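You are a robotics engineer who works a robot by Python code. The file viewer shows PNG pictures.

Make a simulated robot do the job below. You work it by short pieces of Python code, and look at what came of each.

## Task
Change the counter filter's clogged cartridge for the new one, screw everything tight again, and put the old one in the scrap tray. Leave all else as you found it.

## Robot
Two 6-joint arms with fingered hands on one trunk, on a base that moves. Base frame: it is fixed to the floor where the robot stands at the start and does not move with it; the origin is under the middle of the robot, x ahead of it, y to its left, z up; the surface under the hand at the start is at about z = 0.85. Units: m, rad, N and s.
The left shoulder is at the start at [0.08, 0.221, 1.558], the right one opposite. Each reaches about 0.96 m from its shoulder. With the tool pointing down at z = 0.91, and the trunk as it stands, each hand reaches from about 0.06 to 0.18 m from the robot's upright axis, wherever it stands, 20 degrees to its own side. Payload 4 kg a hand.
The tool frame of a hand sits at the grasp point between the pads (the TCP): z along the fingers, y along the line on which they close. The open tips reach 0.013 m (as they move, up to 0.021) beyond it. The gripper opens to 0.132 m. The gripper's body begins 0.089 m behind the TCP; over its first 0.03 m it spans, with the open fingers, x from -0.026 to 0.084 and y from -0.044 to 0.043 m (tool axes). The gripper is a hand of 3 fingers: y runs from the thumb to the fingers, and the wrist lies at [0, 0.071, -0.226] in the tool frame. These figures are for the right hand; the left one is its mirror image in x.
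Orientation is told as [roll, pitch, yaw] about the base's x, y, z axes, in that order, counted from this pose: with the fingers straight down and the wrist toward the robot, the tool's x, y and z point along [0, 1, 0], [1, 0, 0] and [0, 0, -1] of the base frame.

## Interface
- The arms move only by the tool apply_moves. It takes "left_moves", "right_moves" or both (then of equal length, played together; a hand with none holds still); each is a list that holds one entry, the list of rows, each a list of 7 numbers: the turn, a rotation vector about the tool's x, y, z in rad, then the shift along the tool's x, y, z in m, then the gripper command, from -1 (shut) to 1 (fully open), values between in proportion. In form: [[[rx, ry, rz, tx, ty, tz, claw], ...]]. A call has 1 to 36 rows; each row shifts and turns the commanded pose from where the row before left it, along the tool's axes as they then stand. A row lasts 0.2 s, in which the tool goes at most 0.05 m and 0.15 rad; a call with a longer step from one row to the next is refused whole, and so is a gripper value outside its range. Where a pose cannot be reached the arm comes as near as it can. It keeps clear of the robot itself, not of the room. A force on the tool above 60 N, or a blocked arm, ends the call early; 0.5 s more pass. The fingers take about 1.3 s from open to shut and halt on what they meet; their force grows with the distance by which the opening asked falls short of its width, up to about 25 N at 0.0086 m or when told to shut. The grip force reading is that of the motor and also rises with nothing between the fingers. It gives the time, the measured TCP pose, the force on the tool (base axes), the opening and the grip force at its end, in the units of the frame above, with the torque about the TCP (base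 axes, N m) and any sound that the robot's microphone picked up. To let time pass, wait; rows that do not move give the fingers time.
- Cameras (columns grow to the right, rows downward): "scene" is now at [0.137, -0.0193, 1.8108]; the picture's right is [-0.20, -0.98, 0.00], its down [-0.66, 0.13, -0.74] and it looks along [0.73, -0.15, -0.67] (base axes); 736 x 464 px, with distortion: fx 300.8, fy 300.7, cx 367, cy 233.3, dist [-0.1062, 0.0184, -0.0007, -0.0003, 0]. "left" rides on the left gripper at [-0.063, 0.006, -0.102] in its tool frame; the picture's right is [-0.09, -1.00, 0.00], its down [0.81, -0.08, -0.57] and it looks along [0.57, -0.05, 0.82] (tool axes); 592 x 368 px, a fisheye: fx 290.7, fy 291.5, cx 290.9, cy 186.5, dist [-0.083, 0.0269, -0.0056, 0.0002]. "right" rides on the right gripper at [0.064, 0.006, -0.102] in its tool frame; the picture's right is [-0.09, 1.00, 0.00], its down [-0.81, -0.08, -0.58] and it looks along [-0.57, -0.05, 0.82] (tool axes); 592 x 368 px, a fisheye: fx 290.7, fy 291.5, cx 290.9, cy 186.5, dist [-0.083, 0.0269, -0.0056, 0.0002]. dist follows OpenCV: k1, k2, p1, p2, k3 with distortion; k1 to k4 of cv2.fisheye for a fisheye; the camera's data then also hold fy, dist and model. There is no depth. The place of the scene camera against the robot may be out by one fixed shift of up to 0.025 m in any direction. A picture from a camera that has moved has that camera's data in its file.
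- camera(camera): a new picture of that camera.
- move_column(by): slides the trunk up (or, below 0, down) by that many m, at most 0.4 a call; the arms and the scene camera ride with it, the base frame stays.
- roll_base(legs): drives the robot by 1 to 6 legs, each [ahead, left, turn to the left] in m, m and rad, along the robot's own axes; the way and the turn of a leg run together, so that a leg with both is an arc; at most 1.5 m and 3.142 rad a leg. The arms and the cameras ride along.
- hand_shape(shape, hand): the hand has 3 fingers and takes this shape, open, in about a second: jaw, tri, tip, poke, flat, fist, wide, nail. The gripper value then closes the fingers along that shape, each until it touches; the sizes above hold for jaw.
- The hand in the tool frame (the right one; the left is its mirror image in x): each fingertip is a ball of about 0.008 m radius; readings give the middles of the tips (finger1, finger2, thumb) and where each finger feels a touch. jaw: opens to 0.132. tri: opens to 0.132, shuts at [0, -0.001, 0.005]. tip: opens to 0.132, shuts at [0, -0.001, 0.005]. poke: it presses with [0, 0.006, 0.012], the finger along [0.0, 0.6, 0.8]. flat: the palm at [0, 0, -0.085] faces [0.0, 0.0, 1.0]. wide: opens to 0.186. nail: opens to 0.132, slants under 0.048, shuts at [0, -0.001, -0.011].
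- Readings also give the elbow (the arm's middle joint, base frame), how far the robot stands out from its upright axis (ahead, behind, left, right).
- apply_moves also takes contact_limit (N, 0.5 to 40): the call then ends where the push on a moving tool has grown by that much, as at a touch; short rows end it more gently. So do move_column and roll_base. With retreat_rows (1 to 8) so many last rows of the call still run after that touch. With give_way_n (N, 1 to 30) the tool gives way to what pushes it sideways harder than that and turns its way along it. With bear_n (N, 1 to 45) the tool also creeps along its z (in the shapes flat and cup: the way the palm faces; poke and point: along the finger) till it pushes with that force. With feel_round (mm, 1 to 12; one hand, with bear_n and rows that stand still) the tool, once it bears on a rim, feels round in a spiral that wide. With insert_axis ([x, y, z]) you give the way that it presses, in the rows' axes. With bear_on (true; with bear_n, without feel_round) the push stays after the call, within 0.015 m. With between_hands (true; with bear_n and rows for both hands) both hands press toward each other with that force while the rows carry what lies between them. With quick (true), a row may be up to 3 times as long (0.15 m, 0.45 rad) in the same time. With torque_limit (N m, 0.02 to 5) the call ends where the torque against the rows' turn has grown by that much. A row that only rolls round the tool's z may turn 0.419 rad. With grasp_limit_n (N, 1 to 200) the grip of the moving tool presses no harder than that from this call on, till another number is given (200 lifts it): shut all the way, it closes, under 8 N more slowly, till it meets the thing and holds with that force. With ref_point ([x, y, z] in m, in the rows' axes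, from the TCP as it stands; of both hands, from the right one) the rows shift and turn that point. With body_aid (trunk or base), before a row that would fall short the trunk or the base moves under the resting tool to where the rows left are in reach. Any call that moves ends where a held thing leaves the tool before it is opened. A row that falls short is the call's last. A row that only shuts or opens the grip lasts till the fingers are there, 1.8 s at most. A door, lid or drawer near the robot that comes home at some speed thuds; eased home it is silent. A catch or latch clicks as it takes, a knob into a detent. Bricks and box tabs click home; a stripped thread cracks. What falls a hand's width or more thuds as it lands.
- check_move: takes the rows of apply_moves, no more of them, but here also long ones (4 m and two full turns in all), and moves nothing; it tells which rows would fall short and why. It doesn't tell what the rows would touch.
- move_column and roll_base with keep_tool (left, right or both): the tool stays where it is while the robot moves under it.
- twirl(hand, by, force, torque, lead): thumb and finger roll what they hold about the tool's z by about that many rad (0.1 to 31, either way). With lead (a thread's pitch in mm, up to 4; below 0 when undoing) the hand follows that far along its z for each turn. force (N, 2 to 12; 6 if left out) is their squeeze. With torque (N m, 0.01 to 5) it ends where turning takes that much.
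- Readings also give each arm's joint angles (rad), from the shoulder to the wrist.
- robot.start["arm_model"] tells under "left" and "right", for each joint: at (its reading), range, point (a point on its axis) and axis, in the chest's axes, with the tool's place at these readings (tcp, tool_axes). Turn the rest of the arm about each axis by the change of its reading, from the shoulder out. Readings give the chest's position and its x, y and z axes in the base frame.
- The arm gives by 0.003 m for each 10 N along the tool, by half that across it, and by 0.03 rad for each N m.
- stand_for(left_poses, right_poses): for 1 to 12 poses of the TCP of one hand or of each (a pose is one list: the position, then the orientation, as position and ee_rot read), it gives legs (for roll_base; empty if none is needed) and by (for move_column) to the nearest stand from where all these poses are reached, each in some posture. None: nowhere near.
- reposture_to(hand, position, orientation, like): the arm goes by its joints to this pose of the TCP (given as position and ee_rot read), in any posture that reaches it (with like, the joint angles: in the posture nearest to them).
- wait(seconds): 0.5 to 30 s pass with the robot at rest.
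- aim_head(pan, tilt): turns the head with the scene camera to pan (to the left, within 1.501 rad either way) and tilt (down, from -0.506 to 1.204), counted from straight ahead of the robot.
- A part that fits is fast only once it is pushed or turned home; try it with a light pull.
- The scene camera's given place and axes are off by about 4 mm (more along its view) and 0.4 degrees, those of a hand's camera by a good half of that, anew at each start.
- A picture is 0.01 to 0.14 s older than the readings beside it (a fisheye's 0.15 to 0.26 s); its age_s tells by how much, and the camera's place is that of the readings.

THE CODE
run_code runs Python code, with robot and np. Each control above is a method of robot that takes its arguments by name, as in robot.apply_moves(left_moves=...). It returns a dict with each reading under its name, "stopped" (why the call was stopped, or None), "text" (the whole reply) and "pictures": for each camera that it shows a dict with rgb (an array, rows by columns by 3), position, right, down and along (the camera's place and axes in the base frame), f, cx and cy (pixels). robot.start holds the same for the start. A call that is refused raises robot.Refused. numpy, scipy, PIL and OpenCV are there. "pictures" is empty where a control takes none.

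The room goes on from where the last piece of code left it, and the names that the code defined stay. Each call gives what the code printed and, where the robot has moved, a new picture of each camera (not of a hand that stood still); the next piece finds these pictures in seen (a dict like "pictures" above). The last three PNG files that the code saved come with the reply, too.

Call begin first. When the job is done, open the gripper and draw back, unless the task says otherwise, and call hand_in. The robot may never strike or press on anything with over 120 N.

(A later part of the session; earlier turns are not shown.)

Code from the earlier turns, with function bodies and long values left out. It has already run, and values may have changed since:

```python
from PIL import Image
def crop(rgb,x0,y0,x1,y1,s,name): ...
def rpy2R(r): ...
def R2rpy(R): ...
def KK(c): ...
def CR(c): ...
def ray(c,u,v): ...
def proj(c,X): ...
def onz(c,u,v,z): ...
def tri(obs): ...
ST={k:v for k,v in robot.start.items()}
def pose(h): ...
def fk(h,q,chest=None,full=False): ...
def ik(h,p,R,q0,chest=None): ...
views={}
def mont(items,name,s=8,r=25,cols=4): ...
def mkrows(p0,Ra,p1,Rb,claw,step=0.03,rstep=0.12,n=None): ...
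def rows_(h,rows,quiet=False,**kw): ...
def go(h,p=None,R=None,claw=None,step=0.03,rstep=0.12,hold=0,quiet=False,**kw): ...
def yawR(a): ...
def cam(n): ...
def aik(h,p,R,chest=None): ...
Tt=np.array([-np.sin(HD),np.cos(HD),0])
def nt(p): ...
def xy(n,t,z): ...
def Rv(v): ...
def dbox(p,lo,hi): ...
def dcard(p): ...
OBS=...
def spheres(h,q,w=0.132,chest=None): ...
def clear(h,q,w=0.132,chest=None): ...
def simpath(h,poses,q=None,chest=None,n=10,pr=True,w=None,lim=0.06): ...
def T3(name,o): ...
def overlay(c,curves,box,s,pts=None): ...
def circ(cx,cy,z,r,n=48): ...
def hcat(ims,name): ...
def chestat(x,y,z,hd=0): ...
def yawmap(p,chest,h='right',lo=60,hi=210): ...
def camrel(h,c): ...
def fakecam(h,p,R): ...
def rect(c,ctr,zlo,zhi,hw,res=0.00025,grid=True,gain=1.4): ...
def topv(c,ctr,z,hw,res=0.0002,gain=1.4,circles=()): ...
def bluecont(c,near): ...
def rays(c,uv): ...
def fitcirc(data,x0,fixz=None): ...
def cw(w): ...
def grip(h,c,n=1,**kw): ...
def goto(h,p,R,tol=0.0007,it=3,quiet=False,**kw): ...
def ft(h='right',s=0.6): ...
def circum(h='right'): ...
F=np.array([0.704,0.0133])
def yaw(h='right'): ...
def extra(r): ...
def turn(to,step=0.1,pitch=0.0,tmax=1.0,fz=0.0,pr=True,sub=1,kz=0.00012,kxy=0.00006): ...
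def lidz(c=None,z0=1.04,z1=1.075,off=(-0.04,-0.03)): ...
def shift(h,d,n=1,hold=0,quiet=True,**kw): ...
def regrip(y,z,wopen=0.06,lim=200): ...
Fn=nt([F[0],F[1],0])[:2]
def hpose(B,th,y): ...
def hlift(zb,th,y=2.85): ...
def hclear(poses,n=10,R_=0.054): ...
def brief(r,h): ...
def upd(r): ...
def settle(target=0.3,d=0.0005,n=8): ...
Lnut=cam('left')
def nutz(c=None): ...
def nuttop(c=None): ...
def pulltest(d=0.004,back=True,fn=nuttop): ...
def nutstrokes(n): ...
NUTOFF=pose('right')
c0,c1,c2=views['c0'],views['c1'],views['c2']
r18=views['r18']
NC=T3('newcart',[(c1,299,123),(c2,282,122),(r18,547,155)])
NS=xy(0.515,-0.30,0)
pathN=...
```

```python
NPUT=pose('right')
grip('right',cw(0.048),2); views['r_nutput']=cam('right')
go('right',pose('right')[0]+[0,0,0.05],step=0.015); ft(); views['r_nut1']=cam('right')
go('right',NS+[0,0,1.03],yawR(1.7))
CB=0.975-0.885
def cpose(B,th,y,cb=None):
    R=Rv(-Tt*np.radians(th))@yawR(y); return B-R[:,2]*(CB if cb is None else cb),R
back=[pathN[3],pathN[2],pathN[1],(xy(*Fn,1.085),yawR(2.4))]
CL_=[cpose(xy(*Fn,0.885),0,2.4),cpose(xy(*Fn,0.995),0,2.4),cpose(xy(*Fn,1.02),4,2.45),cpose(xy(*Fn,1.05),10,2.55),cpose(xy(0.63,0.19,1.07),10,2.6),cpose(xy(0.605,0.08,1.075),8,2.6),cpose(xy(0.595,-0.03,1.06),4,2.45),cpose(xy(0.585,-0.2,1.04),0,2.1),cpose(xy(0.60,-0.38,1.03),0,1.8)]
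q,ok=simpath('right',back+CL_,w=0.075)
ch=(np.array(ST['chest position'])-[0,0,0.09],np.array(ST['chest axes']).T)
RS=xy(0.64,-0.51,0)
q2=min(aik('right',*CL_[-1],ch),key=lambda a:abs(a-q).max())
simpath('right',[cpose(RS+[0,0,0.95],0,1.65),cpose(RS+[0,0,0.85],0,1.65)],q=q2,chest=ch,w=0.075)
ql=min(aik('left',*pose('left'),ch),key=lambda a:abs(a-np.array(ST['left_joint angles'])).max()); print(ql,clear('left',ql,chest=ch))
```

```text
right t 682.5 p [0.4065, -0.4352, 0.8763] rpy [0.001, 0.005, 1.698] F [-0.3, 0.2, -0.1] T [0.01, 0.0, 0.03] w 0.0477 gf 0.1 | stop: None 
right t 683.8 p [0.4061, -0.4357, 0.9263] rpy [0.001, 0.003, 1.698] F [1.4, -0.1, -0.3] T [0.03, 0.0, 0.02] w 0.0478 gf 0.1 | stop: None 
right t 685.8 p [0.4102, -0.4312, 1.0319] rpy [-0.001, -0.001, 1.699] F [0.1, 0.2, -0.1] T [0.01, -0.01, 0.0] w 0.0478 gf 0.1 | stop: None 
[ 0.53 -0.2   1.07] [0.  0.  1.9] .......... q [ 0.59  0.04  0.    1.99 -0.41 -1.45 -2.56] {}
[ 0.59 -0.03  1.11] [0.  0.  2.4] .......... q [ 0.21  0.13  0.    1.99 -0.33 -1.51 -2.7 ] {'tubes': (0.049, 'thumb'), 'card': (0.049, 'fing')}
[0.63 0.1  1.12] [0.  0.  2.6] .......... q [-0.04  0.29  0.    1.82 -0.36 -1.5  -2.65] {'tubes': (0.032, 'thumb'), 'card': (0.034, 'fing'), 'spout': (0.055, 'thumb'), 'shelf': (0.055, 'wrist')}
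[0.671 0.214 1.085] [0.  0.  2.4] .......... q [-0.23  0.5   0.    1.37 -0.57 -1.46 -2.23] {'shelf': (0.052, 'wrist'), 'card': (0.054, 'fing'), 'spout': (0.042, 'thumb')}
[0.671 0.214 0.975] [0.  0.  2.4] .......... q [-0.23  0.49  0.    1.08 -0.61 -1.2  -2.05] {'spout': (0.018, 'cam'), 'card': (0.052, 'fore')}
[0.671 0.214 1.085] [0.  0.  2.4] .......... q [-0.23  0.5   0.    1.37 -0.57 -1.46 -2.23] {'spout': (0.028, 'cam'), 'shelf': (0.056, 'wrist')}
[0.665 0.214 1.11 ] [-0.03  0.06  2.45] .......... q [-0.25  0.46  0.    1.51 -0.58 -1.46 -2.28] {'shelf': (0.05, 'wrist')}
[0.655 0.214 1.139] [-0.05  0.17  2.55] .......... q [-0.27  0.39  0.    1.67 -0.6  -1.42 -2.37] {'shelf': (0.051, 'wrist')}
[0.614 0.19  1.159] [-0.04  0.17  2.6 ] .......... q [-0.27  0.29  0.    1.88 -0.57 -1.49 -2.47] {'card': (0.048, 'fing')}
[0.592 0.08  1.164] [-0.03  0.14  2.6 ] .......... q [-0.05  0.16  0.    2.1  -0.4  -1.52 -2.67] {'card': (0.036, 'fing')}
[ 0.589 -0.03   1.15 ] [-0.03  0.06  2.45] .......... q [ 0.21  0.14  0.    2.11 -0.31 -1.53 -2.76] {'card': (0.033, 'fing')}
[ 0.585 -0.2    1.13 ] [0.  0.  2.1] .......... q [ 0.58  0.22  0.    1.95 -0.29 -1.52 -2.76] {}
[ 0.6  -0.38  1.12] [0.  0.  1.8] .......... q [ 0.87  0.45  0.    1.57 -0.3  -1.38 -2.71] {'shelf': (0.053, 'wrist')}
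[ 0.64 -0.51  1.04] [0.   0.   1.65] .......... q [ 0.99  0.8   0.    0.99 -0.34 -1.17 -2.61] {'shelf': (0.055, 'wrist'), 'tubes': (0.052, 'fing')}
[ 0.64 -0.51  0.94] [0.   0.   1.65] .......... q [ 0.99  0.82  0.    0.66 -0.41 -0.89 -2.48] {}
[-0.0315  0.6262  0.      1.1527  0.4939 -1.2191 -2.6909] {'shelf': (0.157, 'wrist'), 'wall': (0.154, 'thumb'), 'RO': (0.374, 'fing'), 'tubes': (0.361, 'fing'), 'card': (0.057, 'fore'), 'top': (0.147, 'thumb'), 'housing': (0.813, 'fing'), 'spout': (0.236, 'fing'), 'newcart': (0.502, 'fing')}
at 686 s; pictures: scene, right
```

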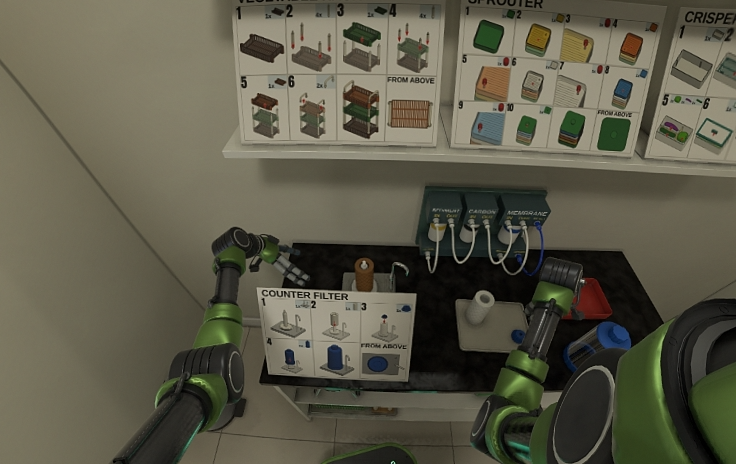

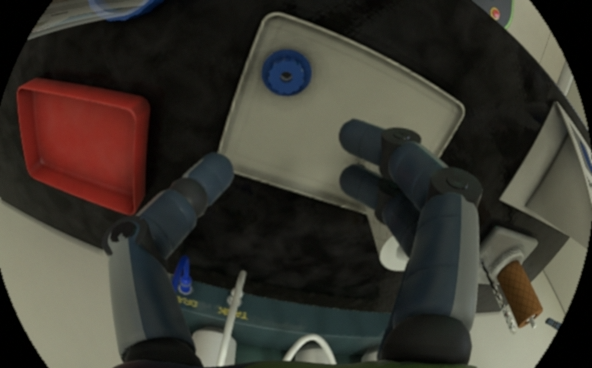

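```python
views['r_nut2']=seen['right']
for p,R in back:
    r=go('right',p,R,quiet=True)
    if r['stopped']: break
grip('right',cw(0.082),1,quiet=True)
goto('right',xy(*Fn,1.06),yawR(2.4),tol=0.0012); ft(); views['r_stud']=cam('right')
r=goto('right',xy(*Fn,0.98),yawR(2.4),tol=0.0012,step=0.008,contact_limit=4)
if not r['stopped']:
    r=grip('right',-1,3,grasp_limit_n=14); ft(); print(circum(),ST['right_mean force'],ST['right_touch'])
rect(cam('left'),F,0.84,1.12,0.08,res=0.0003).save('a.png')
Image.fromarray(views['r_stud']['rgb']).resize((1184,736),Image.BICUBIC).save('b.png')
```

```text
right t 696.8 p [0.7031, 0.0138, 1.0605] rpy [-0.003, 0.0, 2.399] F [0.7, -0.6, 0.1] T [0.0, -0.02, 0.02] w 0.0819 gf 0.0 | stop: None 
right t 702.5 p [0.7048, 0.0136, 0.9802] rpy [0.004, 0.002, 2.398] F [-0.2, -0.2, 0.4] T [0.0, 0.01, 0.0] w 0.0819 gf 0.1 | stop: None 
right t 704.5 p [0.7048, 0.0136, 0.9801] rpy [0.005, 0.002, 2.4] F [-0.3, -0.1, -0.6] T [0.02, 0.0, -0.03] w 0.0521 gf 13.8 | stop: None 
(array([-0.0006,  0.0003]), np.float64(0.027820305265647147), array([0.705 , 0.0143, 0.9801])) [-0.42, 0.3, -0.24] [[0.01, 0.029, 0.0057], [-0.0091, 0.0278, 0.0051], [0.0015, -0.0298, 0.0034]]
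at 705 s; pictures: scene, right, a.png, b.png
```

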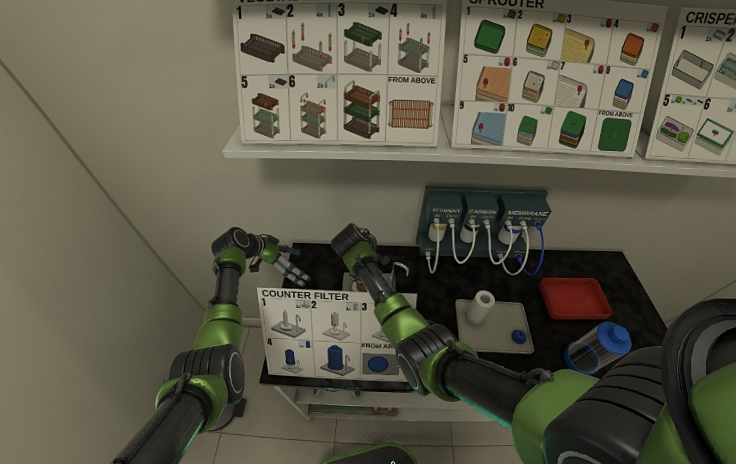

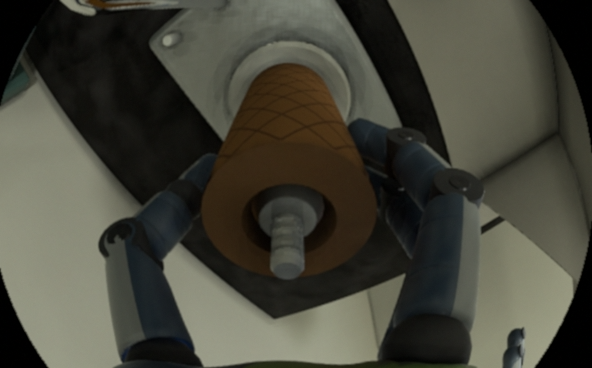

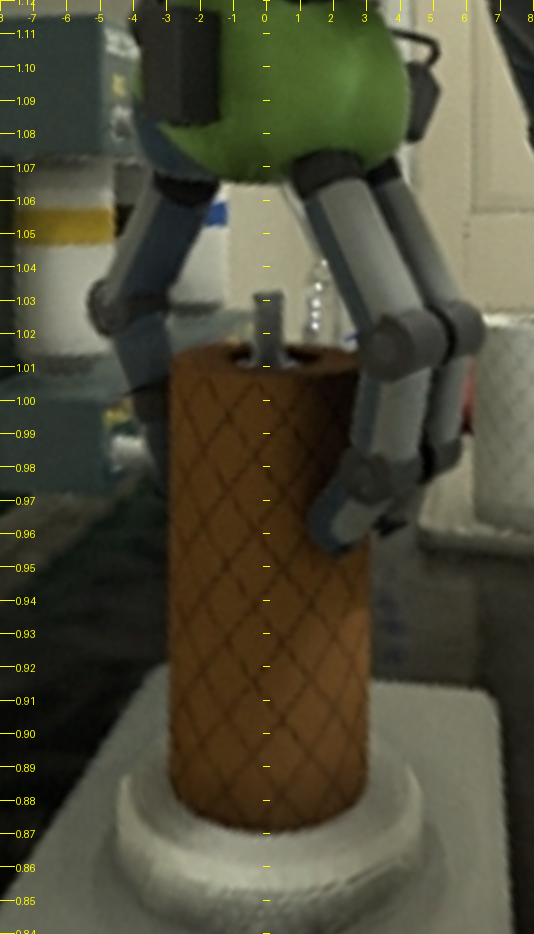

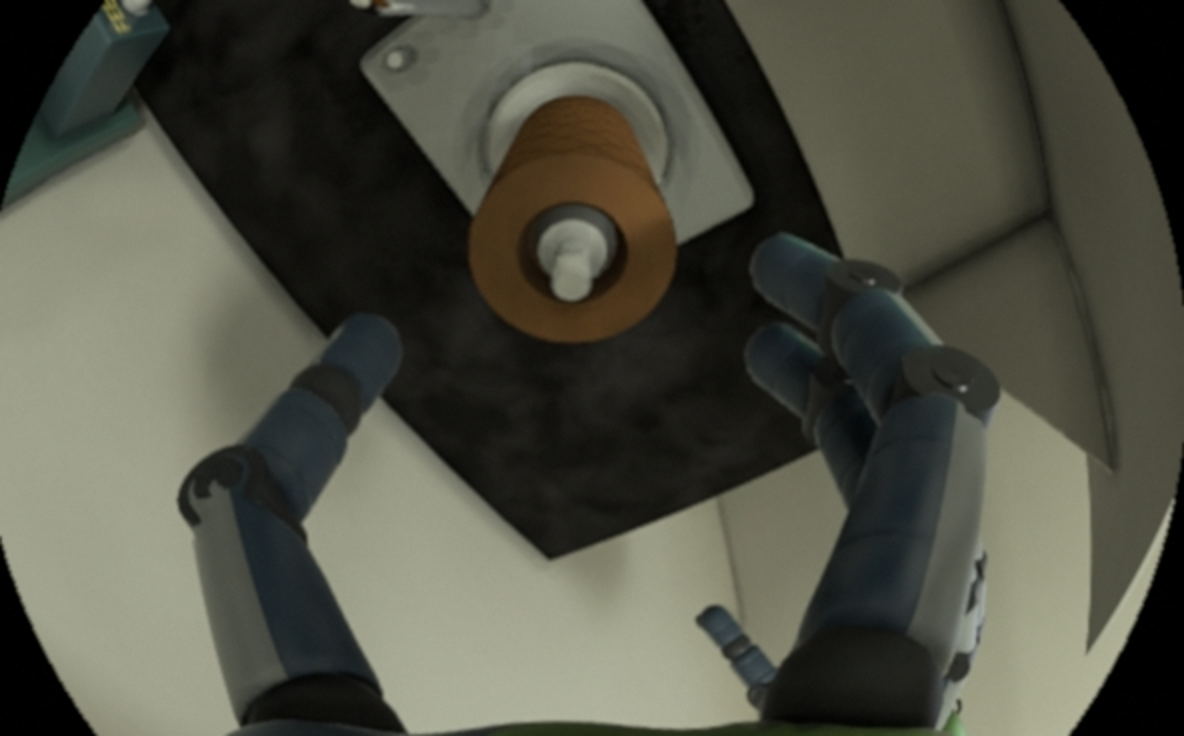

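```python
views['r_oldheld']=seen['right']; OLDP=pose('right')
CB=0.091
CL_=[cpose(xy(*Fn,0.91),0,2.4),cpose(xy(*Fn,0.96),0,2.4),cpose(xy(*Fn,1.0),0,2.4),cpose(xy(*Fn,1.025),3,2.45),cpose(xy(*Fn,1.055),10,2.55),cpose(xy(0.63,0.19,1.075),10,2.6),cpose(xy(0.605,0.08,1.08),8,2.6),cpose(xy(0.595,-0.03,1.06),4,2.45),cpose(xy(0.585,-0.2,1.04),0,2.1),cpose(xy(0.60,-0.38,1.04),0,1.8)]
ims=[]
for p,R in CL_[:5]:
    r=go('right',p,R,step=0.005,rstep=0.04,contact_limit=6)
    if r['stopped']: break
    ft(); ims.append(rect(cam('left'),F,0.84,1.16,0.06,res=0.0004))
if ims: hcat(ims,'a.png')
```

```text
right t 706.5 p [0.7023, 0.0157, 1.0015] rpy [-0.002, -0.003, 2.399] F [1.5, -0.8, -2.8] T [0.01, 0.01, 0.03] w 0.0519 gf 14.0 | stop: None 
right t 709.6 p [0.705, 0.0118, 1.0525] rpy [-0.005, 0.0, 2.403] F [-1.3, 3.0, -2.9] T [0.1, 0.07, 0.01] w 0.0518 gf 14.1 | stop: None 
right t 712.4 p [0.703, 0.0124, 1.088] rpy [0.004, 0.003, 2.399] F [0.6, 0.1, -1.4] T [0.04, 0.02, -0.02] w 0.0518 gf 14.4 | stop: None 
right t 714.7 p [0.7006, 0.0144, 1.1178] rpy [-0.017, 0.044, 2.447] F [0.9, 0.1, -0.9] T [-0.02, 0.01, 0.01] w 0.052 gf 13.7 | stop: None 
right t 717.0 p [0.6872, 0.0178, 1.1457] rpy [-0.059, 0.167, 2.545] F [-0.1, 0.1, -1.9] T [-0.01, -0.01, 0.02] w 0.052 gf 14.3 | stop: None
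at 718 s; pictures: scene, right, a.png
```

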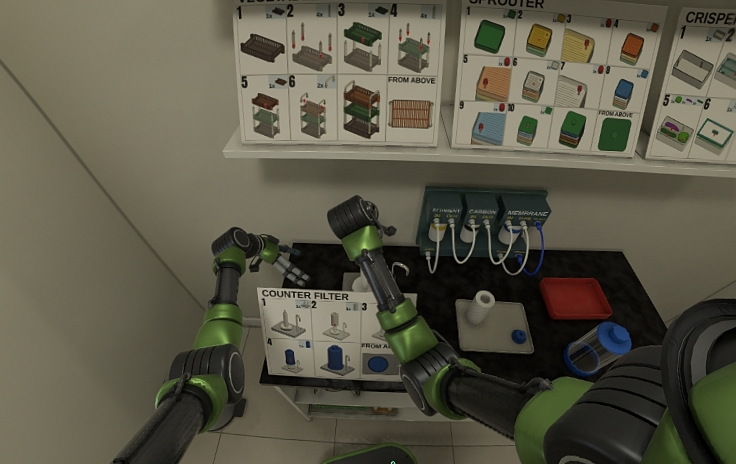

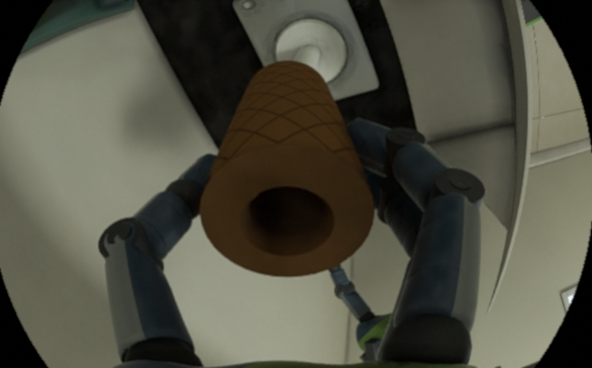

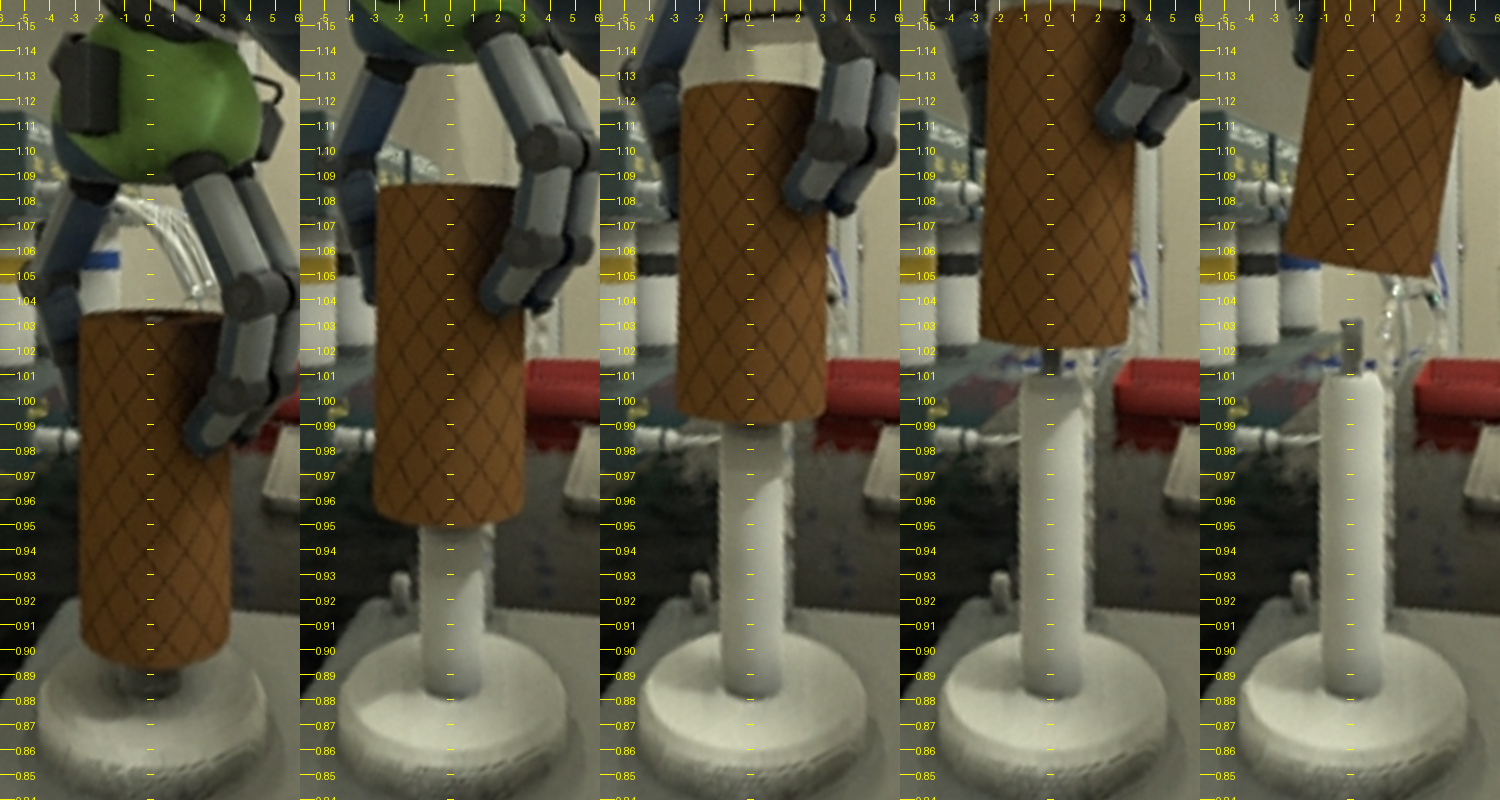

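```python
for p,R in CL_[5:]:
    r=go('right',p,R,step=0.02,rstep=0.07,quiet=True)
    if r['stopped']: break
else:
    brief(r,'right')
    r=upd(robot.move_column(by=-0.09,keep_tool='both')); brief(r,'right'); brief(r,'left'); print(r['chest position'])
    ft()
    simpath('right',[cpose(RS+[0,0,0.96],0,1.65),cpose(RS+[0,0,0.85],0,1.65)],w=0.075)
```

```text
right t 727.6 p [0.4681, -0.5356, 1.1298] rpy [0.0, -0.009, 1.797] F [0.2, 0.1, -1.2] T [-0.02, -0.03, 0.02] w 0.0518 gf 14.3 | stop: None 
right t 729.5 p [0.4671, -0.5348, 1.1282] rpy [-0.002, -0.007, 1.797] F [-0.1, -1.3, -1.7] T [0.0, 0.01, -0.04] w 0.0518 gf 14.2 | stop: None 
left t 729.5 p [0.7395, 0.2098, 1.0321] rpy [0.719, -0.294, -3.046] F [-0.3, 0.2, 1.1] T [-0.01, 0.02, -0.04] w 0.1319 gf 0.1 | stop: None 
[0.0411, 0.1538, 1.4662]
[ 0.64  -0.51   1.051] [0.   0.   1.65] .......... q [ 1.    0.8   0.    1.02 -0.34 -1.2  -2.62] {'shelf': (0.048, 'wrist'), 'tubes': (0.058, 'fing')}
[ 0.64  -0.51   0.941] [0.   0.   1.65] .......... q [ 1.    0.81  0.    0.66 -0.41 -0.88 -2.48] {}
at 730 s; pictures: scene, right
```

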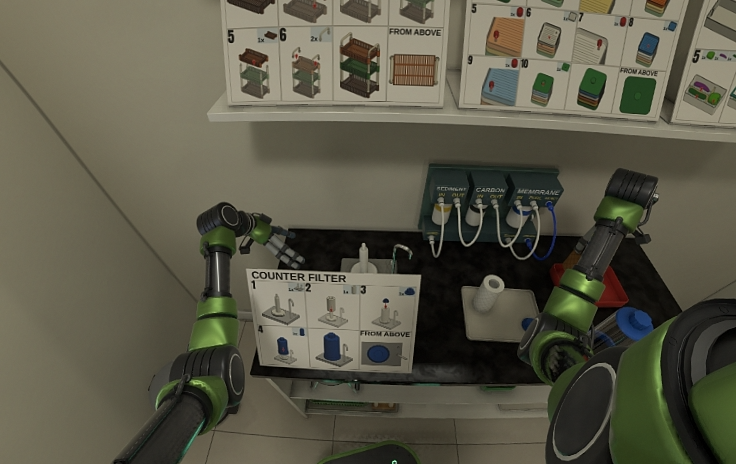

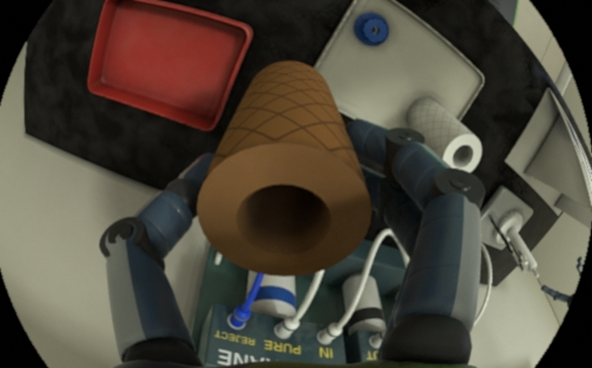

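```python
c=seen['right']; views['r_red']=c
for u,v in[(254,27),(214,131),(88,91)]: print(nt(onz(c,u,v,0.885)))
RS=xy(0.645,-0.515,0)
go('right',*cpose(RS+[0,0,0.97],0,1.65),step=0.02)
goto('right',*cpose(RS+[0,0,0.88],0,1.65),step=0.015,tol=0.002,contact_limit=4)
r=go('right',*cpose(RS+[0,0,0.84],0,1.65),step=0.002,contact_limit=2.5); ft(); print(ST['right_mean force'])
```

```text
[ 0.577 -0.436  0.885]
[ 0.7249 -0.4347  0.885 ]
[ 0.7299 -0.6516  0.885 ]
right t 732.2 p [0.4709, -0.6801, 1.0613] rpy [0.006, 0.0, 1.652] F [-0.5, 0.7, -1.1] T [0.01, 0.01, -0.01] w 0.0517 gf 13.6 | stop: None 
right t 738.8 p [0.4707, -0.6774, 0.9714] rpy [-0.001, -0.002, 1.652] F [0.0, -0.2, -1.1] T [0.02, -0.02, 0.01] w 0.0513 gf 14.2 | stop: None 
right t 742.7 p [0.4714, -0.6756, 0.945] rpy [0.004, 0.006, 1.644] F [-0.1, -0.6, 0.8] T [0.02, 0.01, 0.01] w 0.0517 gf 13.9 | stop: stopped in row 17 (right hand): the force on the tool changed by as much as was asked; the commanded pose now lies on the row's line, as far along as the tool got {'stopped in row 17 (right hand)': "the force on the tool changed by as much as was asked; the commanded pose now lies on the row's line, as far along as the tool got"}
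[0.03, -0.56, -0.11]
at 743 s; pictures: scene, right
```

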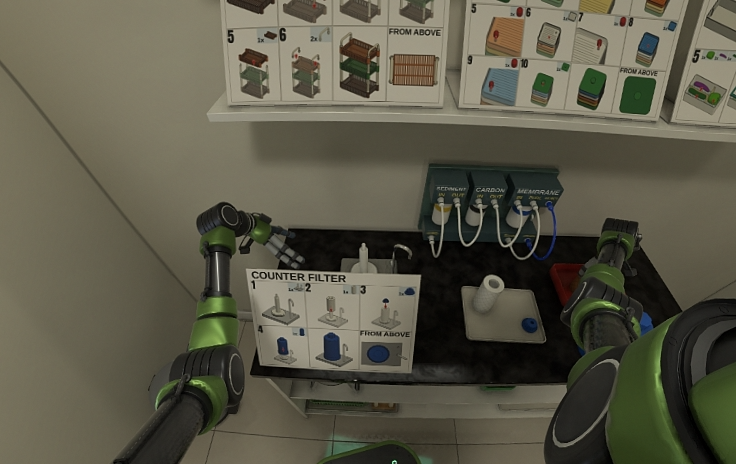

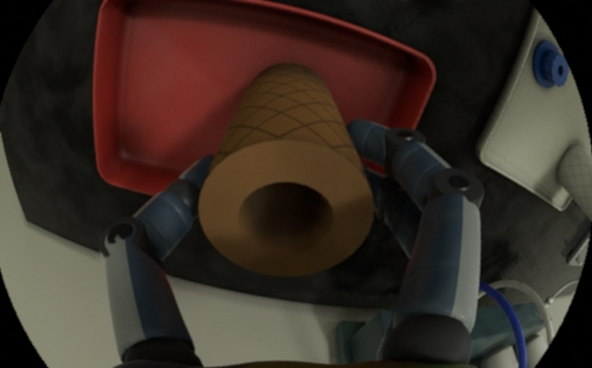

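```python
settle(0.0,n=4)
grip('right',cw(0.066),2,quiet=True); grip('right',cw(0.09),2)
go('right',pose('right')[0]+[0,0,0.10],step=0.012); ft(); views['r_oldput']=cam('right')
OBS['old']=lambda p:np.hypot(np.maximum(np.hypot(p[:,0]-0.645,p[:,1]+0.515)-0.031,0),np.maximum(p[:,2]-0.98,0))
path=[(xy(0.59,-0.38,1.08),yawR(1.7)),(xy(*nt(NC)[:2],1.05),yawR(1.6))]
q,ok=simpath('right',path)
Image.fromarray(views['r_oldput']['rgb']).save('a.png')
```

```text
settled [0.4703, -0.6787, 0.9438] [-0.03, -0.36, 0.82]
right t 749.0 p [0.4708, -0.6777, 0.9451] rpy [0.004, 0.007, 1.645] F [0.3, 0.2, 0.9] T [0.03, -0.03, 0.02] w 0.089 gf 0.0 | stop: None 
right t 751.3 p [0.4711, -0.678, 1.0412] rpy [0.004, 0.007, 1.645] F [0.6, 0.0, 0.9] T [-0.01, -0.02, 0.0] w 0.089 gf 0.1 | stop: None 
[ 0.59 -0.38  1.08] [0.  0.  1.7] .......... q [ 0.87  0.48  0.    1.66 -0.36 -1.53 -2.67] {'old': (0.05, 'thumb'), 'tubes': (0.047, 'fing')}
[ 0.585 -0.164  1.05 ] [0.  0.  1.6] .......... q [ 0.44  0.26  0.    1.91 -0.63 -1.77 -2.29] {'tubes': (0.038, 'thumb'), 'newcart': (0.052, 'fing')}
at 752 s; pictures: scene, right, a.png
```

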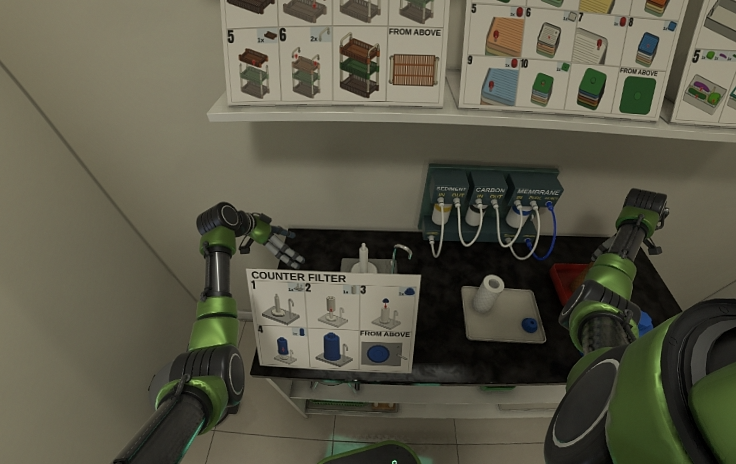

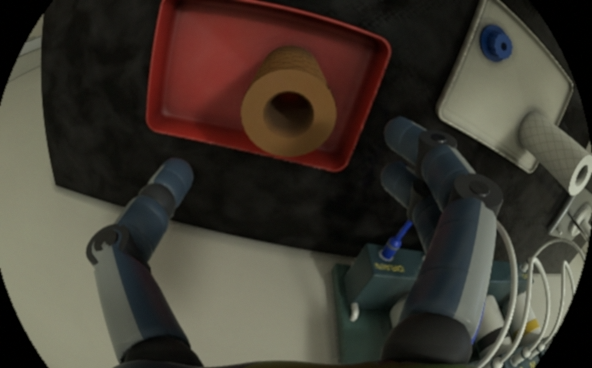

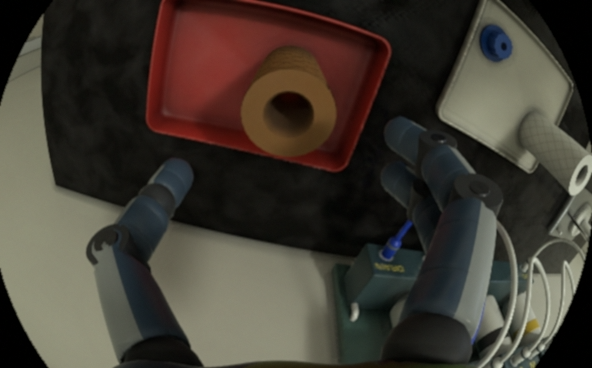

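```python
go('right',xy(0.59,-0.38,1.08),yawR(1.7),quiet=True)
r=upd(robot.move_column(by=0.087,keep_tool='both')); brief(r,'left'); print(r['chest position'])
goto('right',np.r_[NC[:2],1.041],yawR(1.4),tol=0.0015); ft(); views['r_new']=cam('right')
hcat([topv(views['r_oldput'],[0.4705,-0.678],0.978,0.04,res=0.00015,circles=[0.015,0.03]),topv(views['r_new'],NC,0.978,0.04,res=0.00015,circles=[0.015,0.03],gain=1.1),topv(views['r_stud'],F,1.013,0.04,res=0.00015,circles=[0.015,0.03],gain=1.1)],'a.png')
```

```text
left t 755.5 p [0.741, 0.2104, 1.031] rpy [0.719, -0.294, -3.046] F [-0.4, 0.0, -0.4] T [-0.03, 0.0, -0.03] w 0.1319 gf 0.1 | stop: None 
[0.0409, 0.1545, 1.5512]
right t 759.7 p [0.5127, -0.3233, 1.0412] rpy [-0.001, -0.001, 1.403] F [0.6, -0.3, 0.1] T [0.01, -0.03, 0.01] w 0.089 gf 0.0 | stop: None
at 760 s; pictures: scene, right, a.png
```

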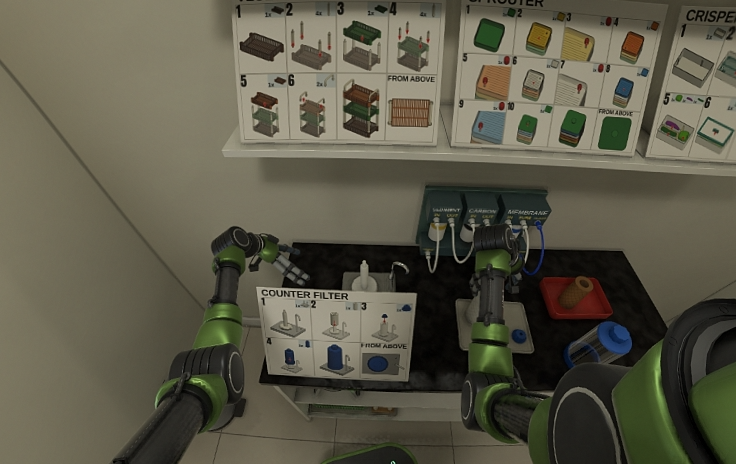

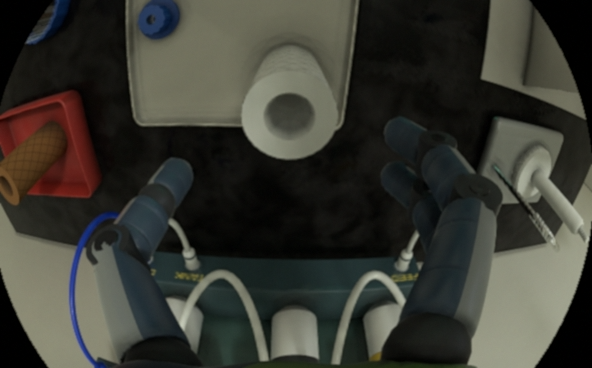

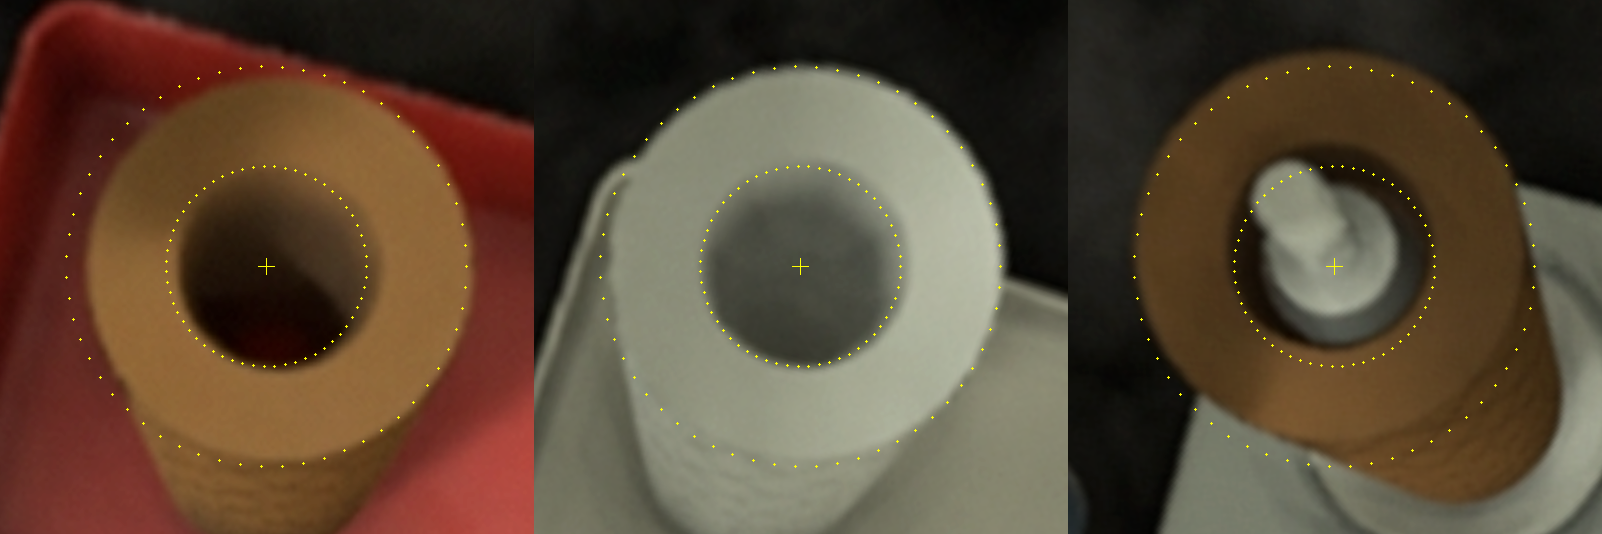

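```python
grip('right',cw(0.082),1,quiet=True)
r=goto('right',np.r_[NC[0]-0.0005,NC[1]-0.0005,0.946],yawR(1.4),tol=0.0012,step=0.008,contact_limit=4)
if not r['stopped']:
    grip('right',cw(0.066),1,quiet=True)
    r=grip('right',-1,3,grasp_limit_n=14); ft(); print(circum(),ST['right_mean force'],ST['right_touch'])
    go('right',pose('right')[0]+[0,0,0.03],step=0.006); ft(); print(ST['right_mean force'])
    views['r_newheld']=cam('right')
    hcat([Image.fromarray(views[k]['rgb']) for k in('r_oldheld','r_newheld')],'a.png')
```

```text
right t 766.1 p [0.5135, -0.3253, 0.9461] rpy [-0.001, -0.001, 1.401] F [0.5, 0.0, 0.1] T [0.02, -0.01, 0.01] w 0.0819 gf 0.1 | stop: None 
right t 768.8 p [0.5134, -0.3252, 0.9457] rpy [-0.001, -0.001, 1.403] F [-0.2, -0.4, -0.7] T [0.07, -0.02, 0.01] w 0.0515 gf 13.4 | stop: None 
(array([0.0019, 0.0011]), np.float64(0.02689925920043705), array([ 0.5118, -0.324 ,  0.9456])) [-0.38, 0.24, -0.49] [[0.0111, 0.0302, 0.0051], [-0.0091, 0.0272, 0.005], [0.0007, -0.0271, 0.0044]]
right t 771.0 p [0.5138, -0.3254, 0.9757] rpy [-0.001, -0.001, 1.401] F [0.9, -0.9, -0.7] T [0.0, 0.0, -0.01] w 0.0515 gf 13.7 | stop: None 
[-0.18, 0.26, -0.48]
at 772 s; pictures: scene, right, a.png
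```

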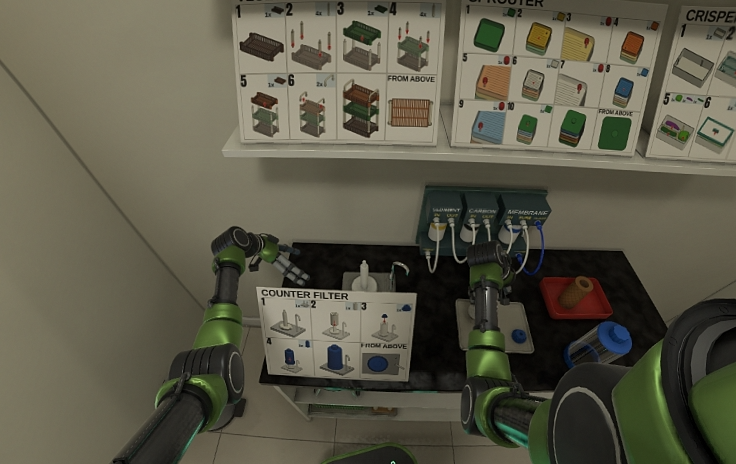

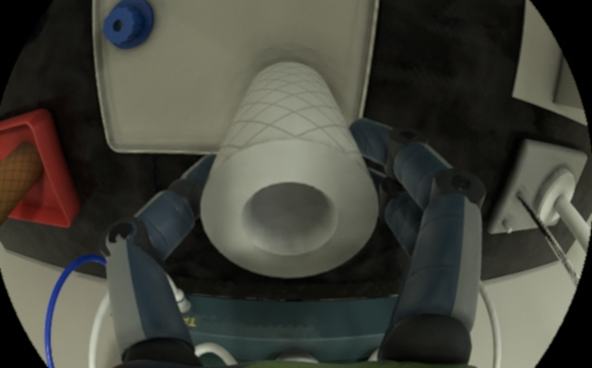

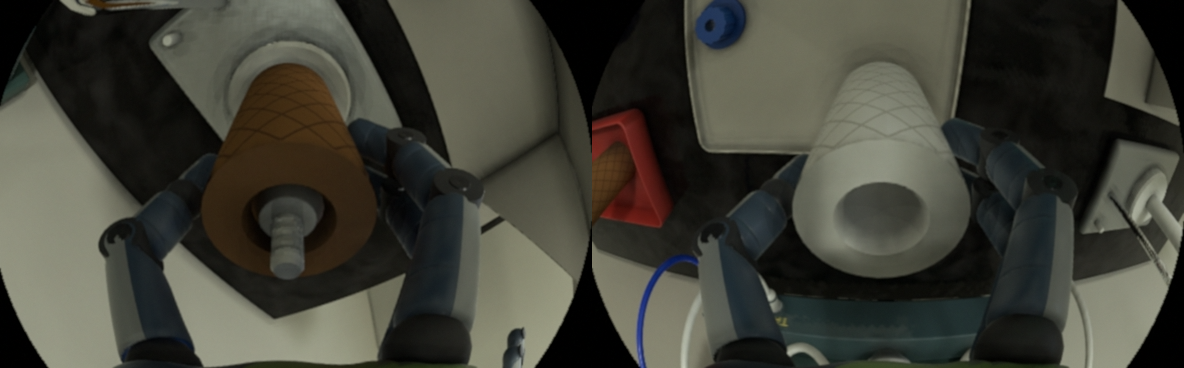

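```python
del OBS['newcart']
path=[cpose(xy(0.58,-0.165,0.98),0,1.6),cpose(xy(0.585,-0.13,1.05),2,2.15)]+CL_[7:3:-1]
q,ok=simpath('right',path,w=0.06)
if ok:
    for p,R in path:
        r=go('right',p,R,step=0.015,rstep=0.07,quiet=True)
        if r['stopped']: break
    else:
        goto('right',*cpose(xy(*Fn,1.042),5,2.47),tol=0.0012,step=0.005,rstep=0.04); ft()
        rect(cam('left'),F,0.98,1.16,0.06,res=0.00025).save('a.png')
```

```text
[ 0.58  -0.165  1.071] [0.  0.  1.6] .......... q [ 0.45  0.18  0.    1.82 -0.61 -1.62 -2.2 ] {'tubes': (0.042, 'palm')}
[ 0.582 -0.13   1.141] [-0.02  0.03  2.15] .......... q [ 0.43  0.16  0.    2.06 -0.35 -1.57 -2.69] {'tubes': (0.054, 'thumb')}
[ 0.589 -0.03   1.151] [-0.03  0.06  2.45] .......... q [ 0.21  0.14  0.    2.12 -0.31 -1.55 -2.76] {}
[0.592 0.08  1.17 ] [-0.03  0.14  2.6 ] .......... q [-0.05  0.17  0.    2.12 -0.4  -1.54 -2.68] {'card': (0.042, 'fing')}
[0.614 0.19  1.165] [-0.04  0.17  2.6 ] .......... q [-0.27  0.3   0.    1.9  -0.57 -1.51 -2.48] {'card': (0.047, 'fing')}
[0.655 0.214 1.145] [-0.05  0.17  2.55] .......... q [-0.28  0.39  0.    1.69 -0.6  -1.44 -2.38] {}
right t 787.3 p [0.696, 0.0159, 1.1329] rpy [-0.03, 0.081, 2.47] F [0.9, -1.1, -0.7] T [0.0, 0.03, -0.01] w 0.0506 gf 13.9 | stop: None
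at 788 s; pictures: scene, right, a.png
```

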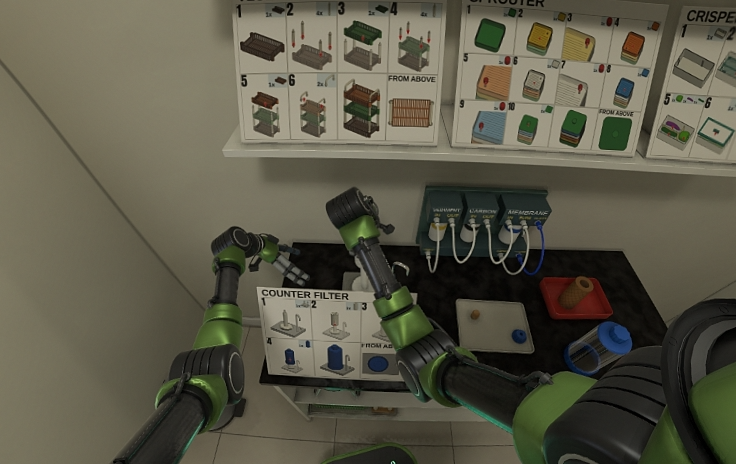

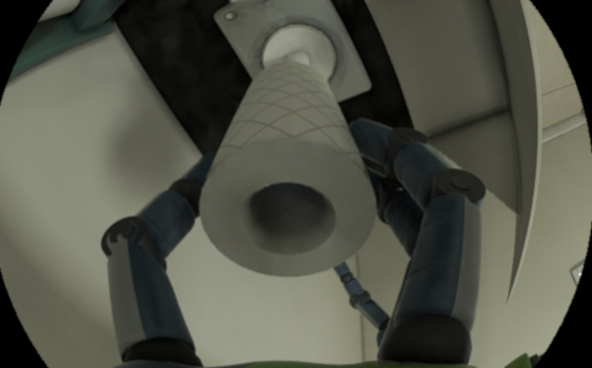

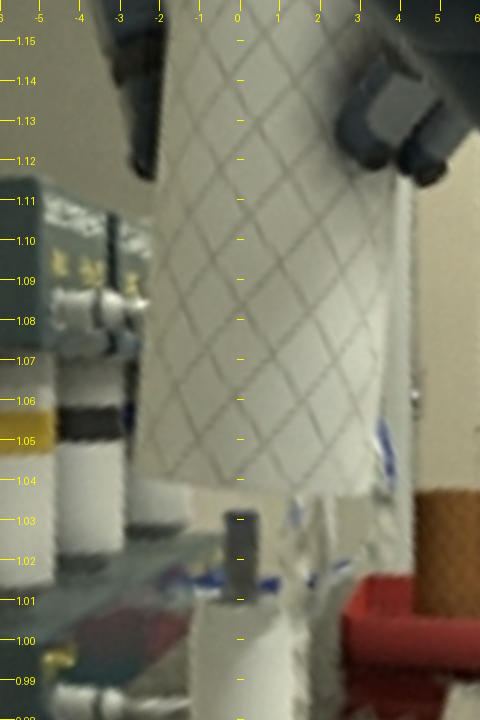

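```python
crop(seen['scene']['rgb'],450,290,545,360,8,'b.png')
CB=0.094; dn=0.002
ims=[]
for p,R in [cpose(xy(Fn[0]+dn,Fn[1],1.02),2,2.42),cpose(xy(Fn[0]+dn,Fn[1],1.013),0,2.4)]:
    r=goto('right',p,R,tol=0.001,step=0.003,rstep=0.03,contact_limit=4)
    if r['stopped']: break
    ft(); ims.append(rect(cam('left'),F,0.96,1.16,0.06,res=0.00025))
if ims: hcat(ims,'a.png')
```

```text
right t 789.8 p [0.7022, 0.0134, 1.1146] rpy [-0.019, 0.032, 2.417] F [0.7, 1.0, -1.2] T [0.0, 0.0, 0.02] w 0.0506 gf 14.4 | stop: None 
right t 793.4 p [0.7064, 0.0126, 1.1068] rpy [0.005, -0.004, 2.4] F [0.6, -1.0, -1.6] T [0.03, -0.01, -0.01] w 0.0506 gf 14.0 | stop: None
at 794 s; pictures: scene, right, b.png, a.png
```

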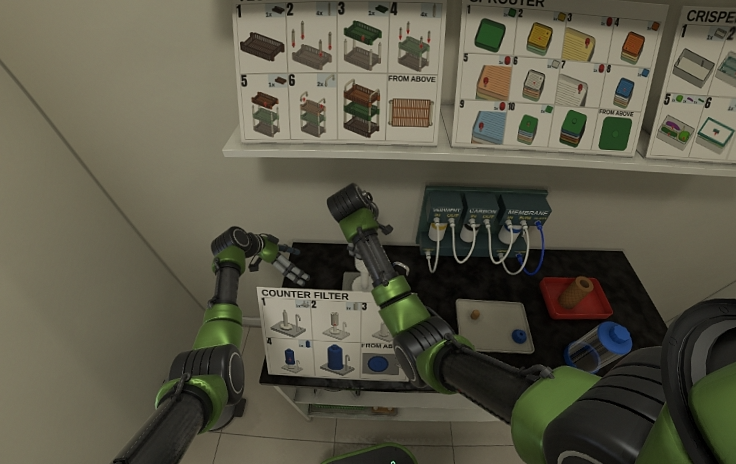

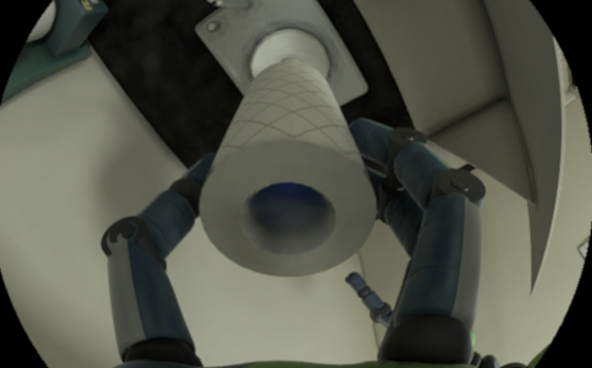

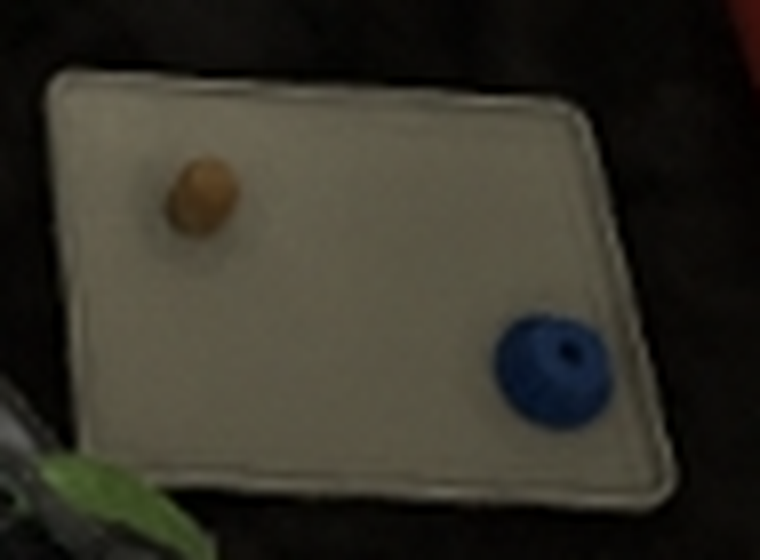

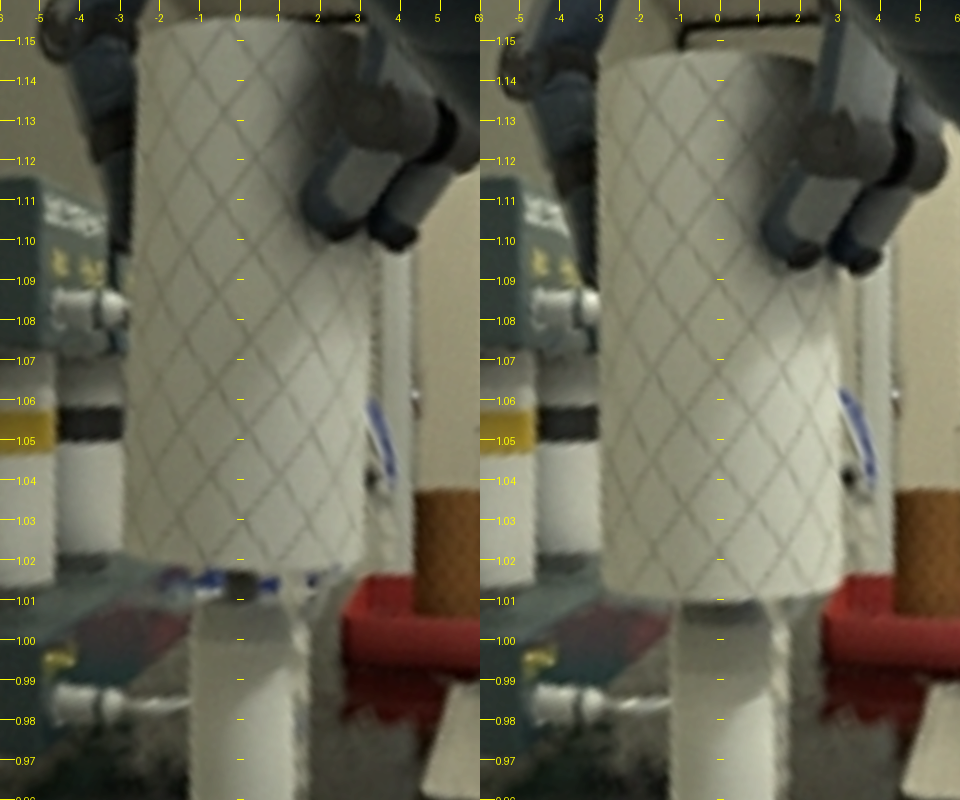

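```python
for zb in(0.995,0.96,0.92,0.90):
    r=go('right',*cpose(xy(Fn[0]+0.0015,Fn[1],zb),0,2.4),step=0.004,contact_limit=4)
    if r['stopped']: break
else:
    r=go('right',*cpose(xy(Fn[0]+0.001,Fn[1],0.878),0,2.4),step=0.0015,contact_limit=4)
ft(); print(ST['right_mean force'])
l=cam('left'); hcat([rect(Lnut,F,0.84,1.08,0.06,res=0.0003),rect(l,F,0.84,1.08,0.06,res=0.0003)],'a.png')
```

```text
right t 795.5 p [0.7064, 0.0131, 1.0906] rpy [-0.002, 0.001, 2.401] F [-0.1, -0.2, -0.1] T [-0.03, -0.01, 0.01] w 0.0506 gf 13.5 | stop: None 
right t 798.0 p [0.7045, 0.0133, 1.0537] rpy [-0.002, 0.003, 2.401] F [0.3, -0.5, -0.6] T [0.02, -0.02, 0.0] w 0.0507 gf 13.3 | stop: None 
right t 800.5 p [0.7041, 0.0138, 1.0125] rpy [-0.002, 0.001, 2.401] F [0.7, 0.8, -0.3] T [0.03, 0.0, 0.01] w 0.0507 gf 14.0 | stop: None 
right t 802.0 p [0.7044, 0.0132, 0.9934] rpy [0.005, -0.006, 2.391] F [1.1, 2.2, -0.5] T [0.02, 0.0, 0.01] w 0.0509 gf 14.2 | stop: None 
right t 805.4 p [0.7063, 0.0124, 0.9791] rpy [0.002, 0.0, 2.399] F [0.3, 0.9, 1.1] T [0.03, 0.05, 0.03] w 0.0511 gf 13.7 | stop: stopped in row 14 (right hand): the force on the tool changed by as much as was asked; the commanded pose now lies on the row's line, as far along as the tool got {'stopped in row 14 (right hand)': "the force on the tool changed by as much as was asked; the commanded pose now lies on the row's line, as far along as the tool got"}
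[0.48, 0.98, 0.66]
at 806 s; pictures: scene, right, a.png
```

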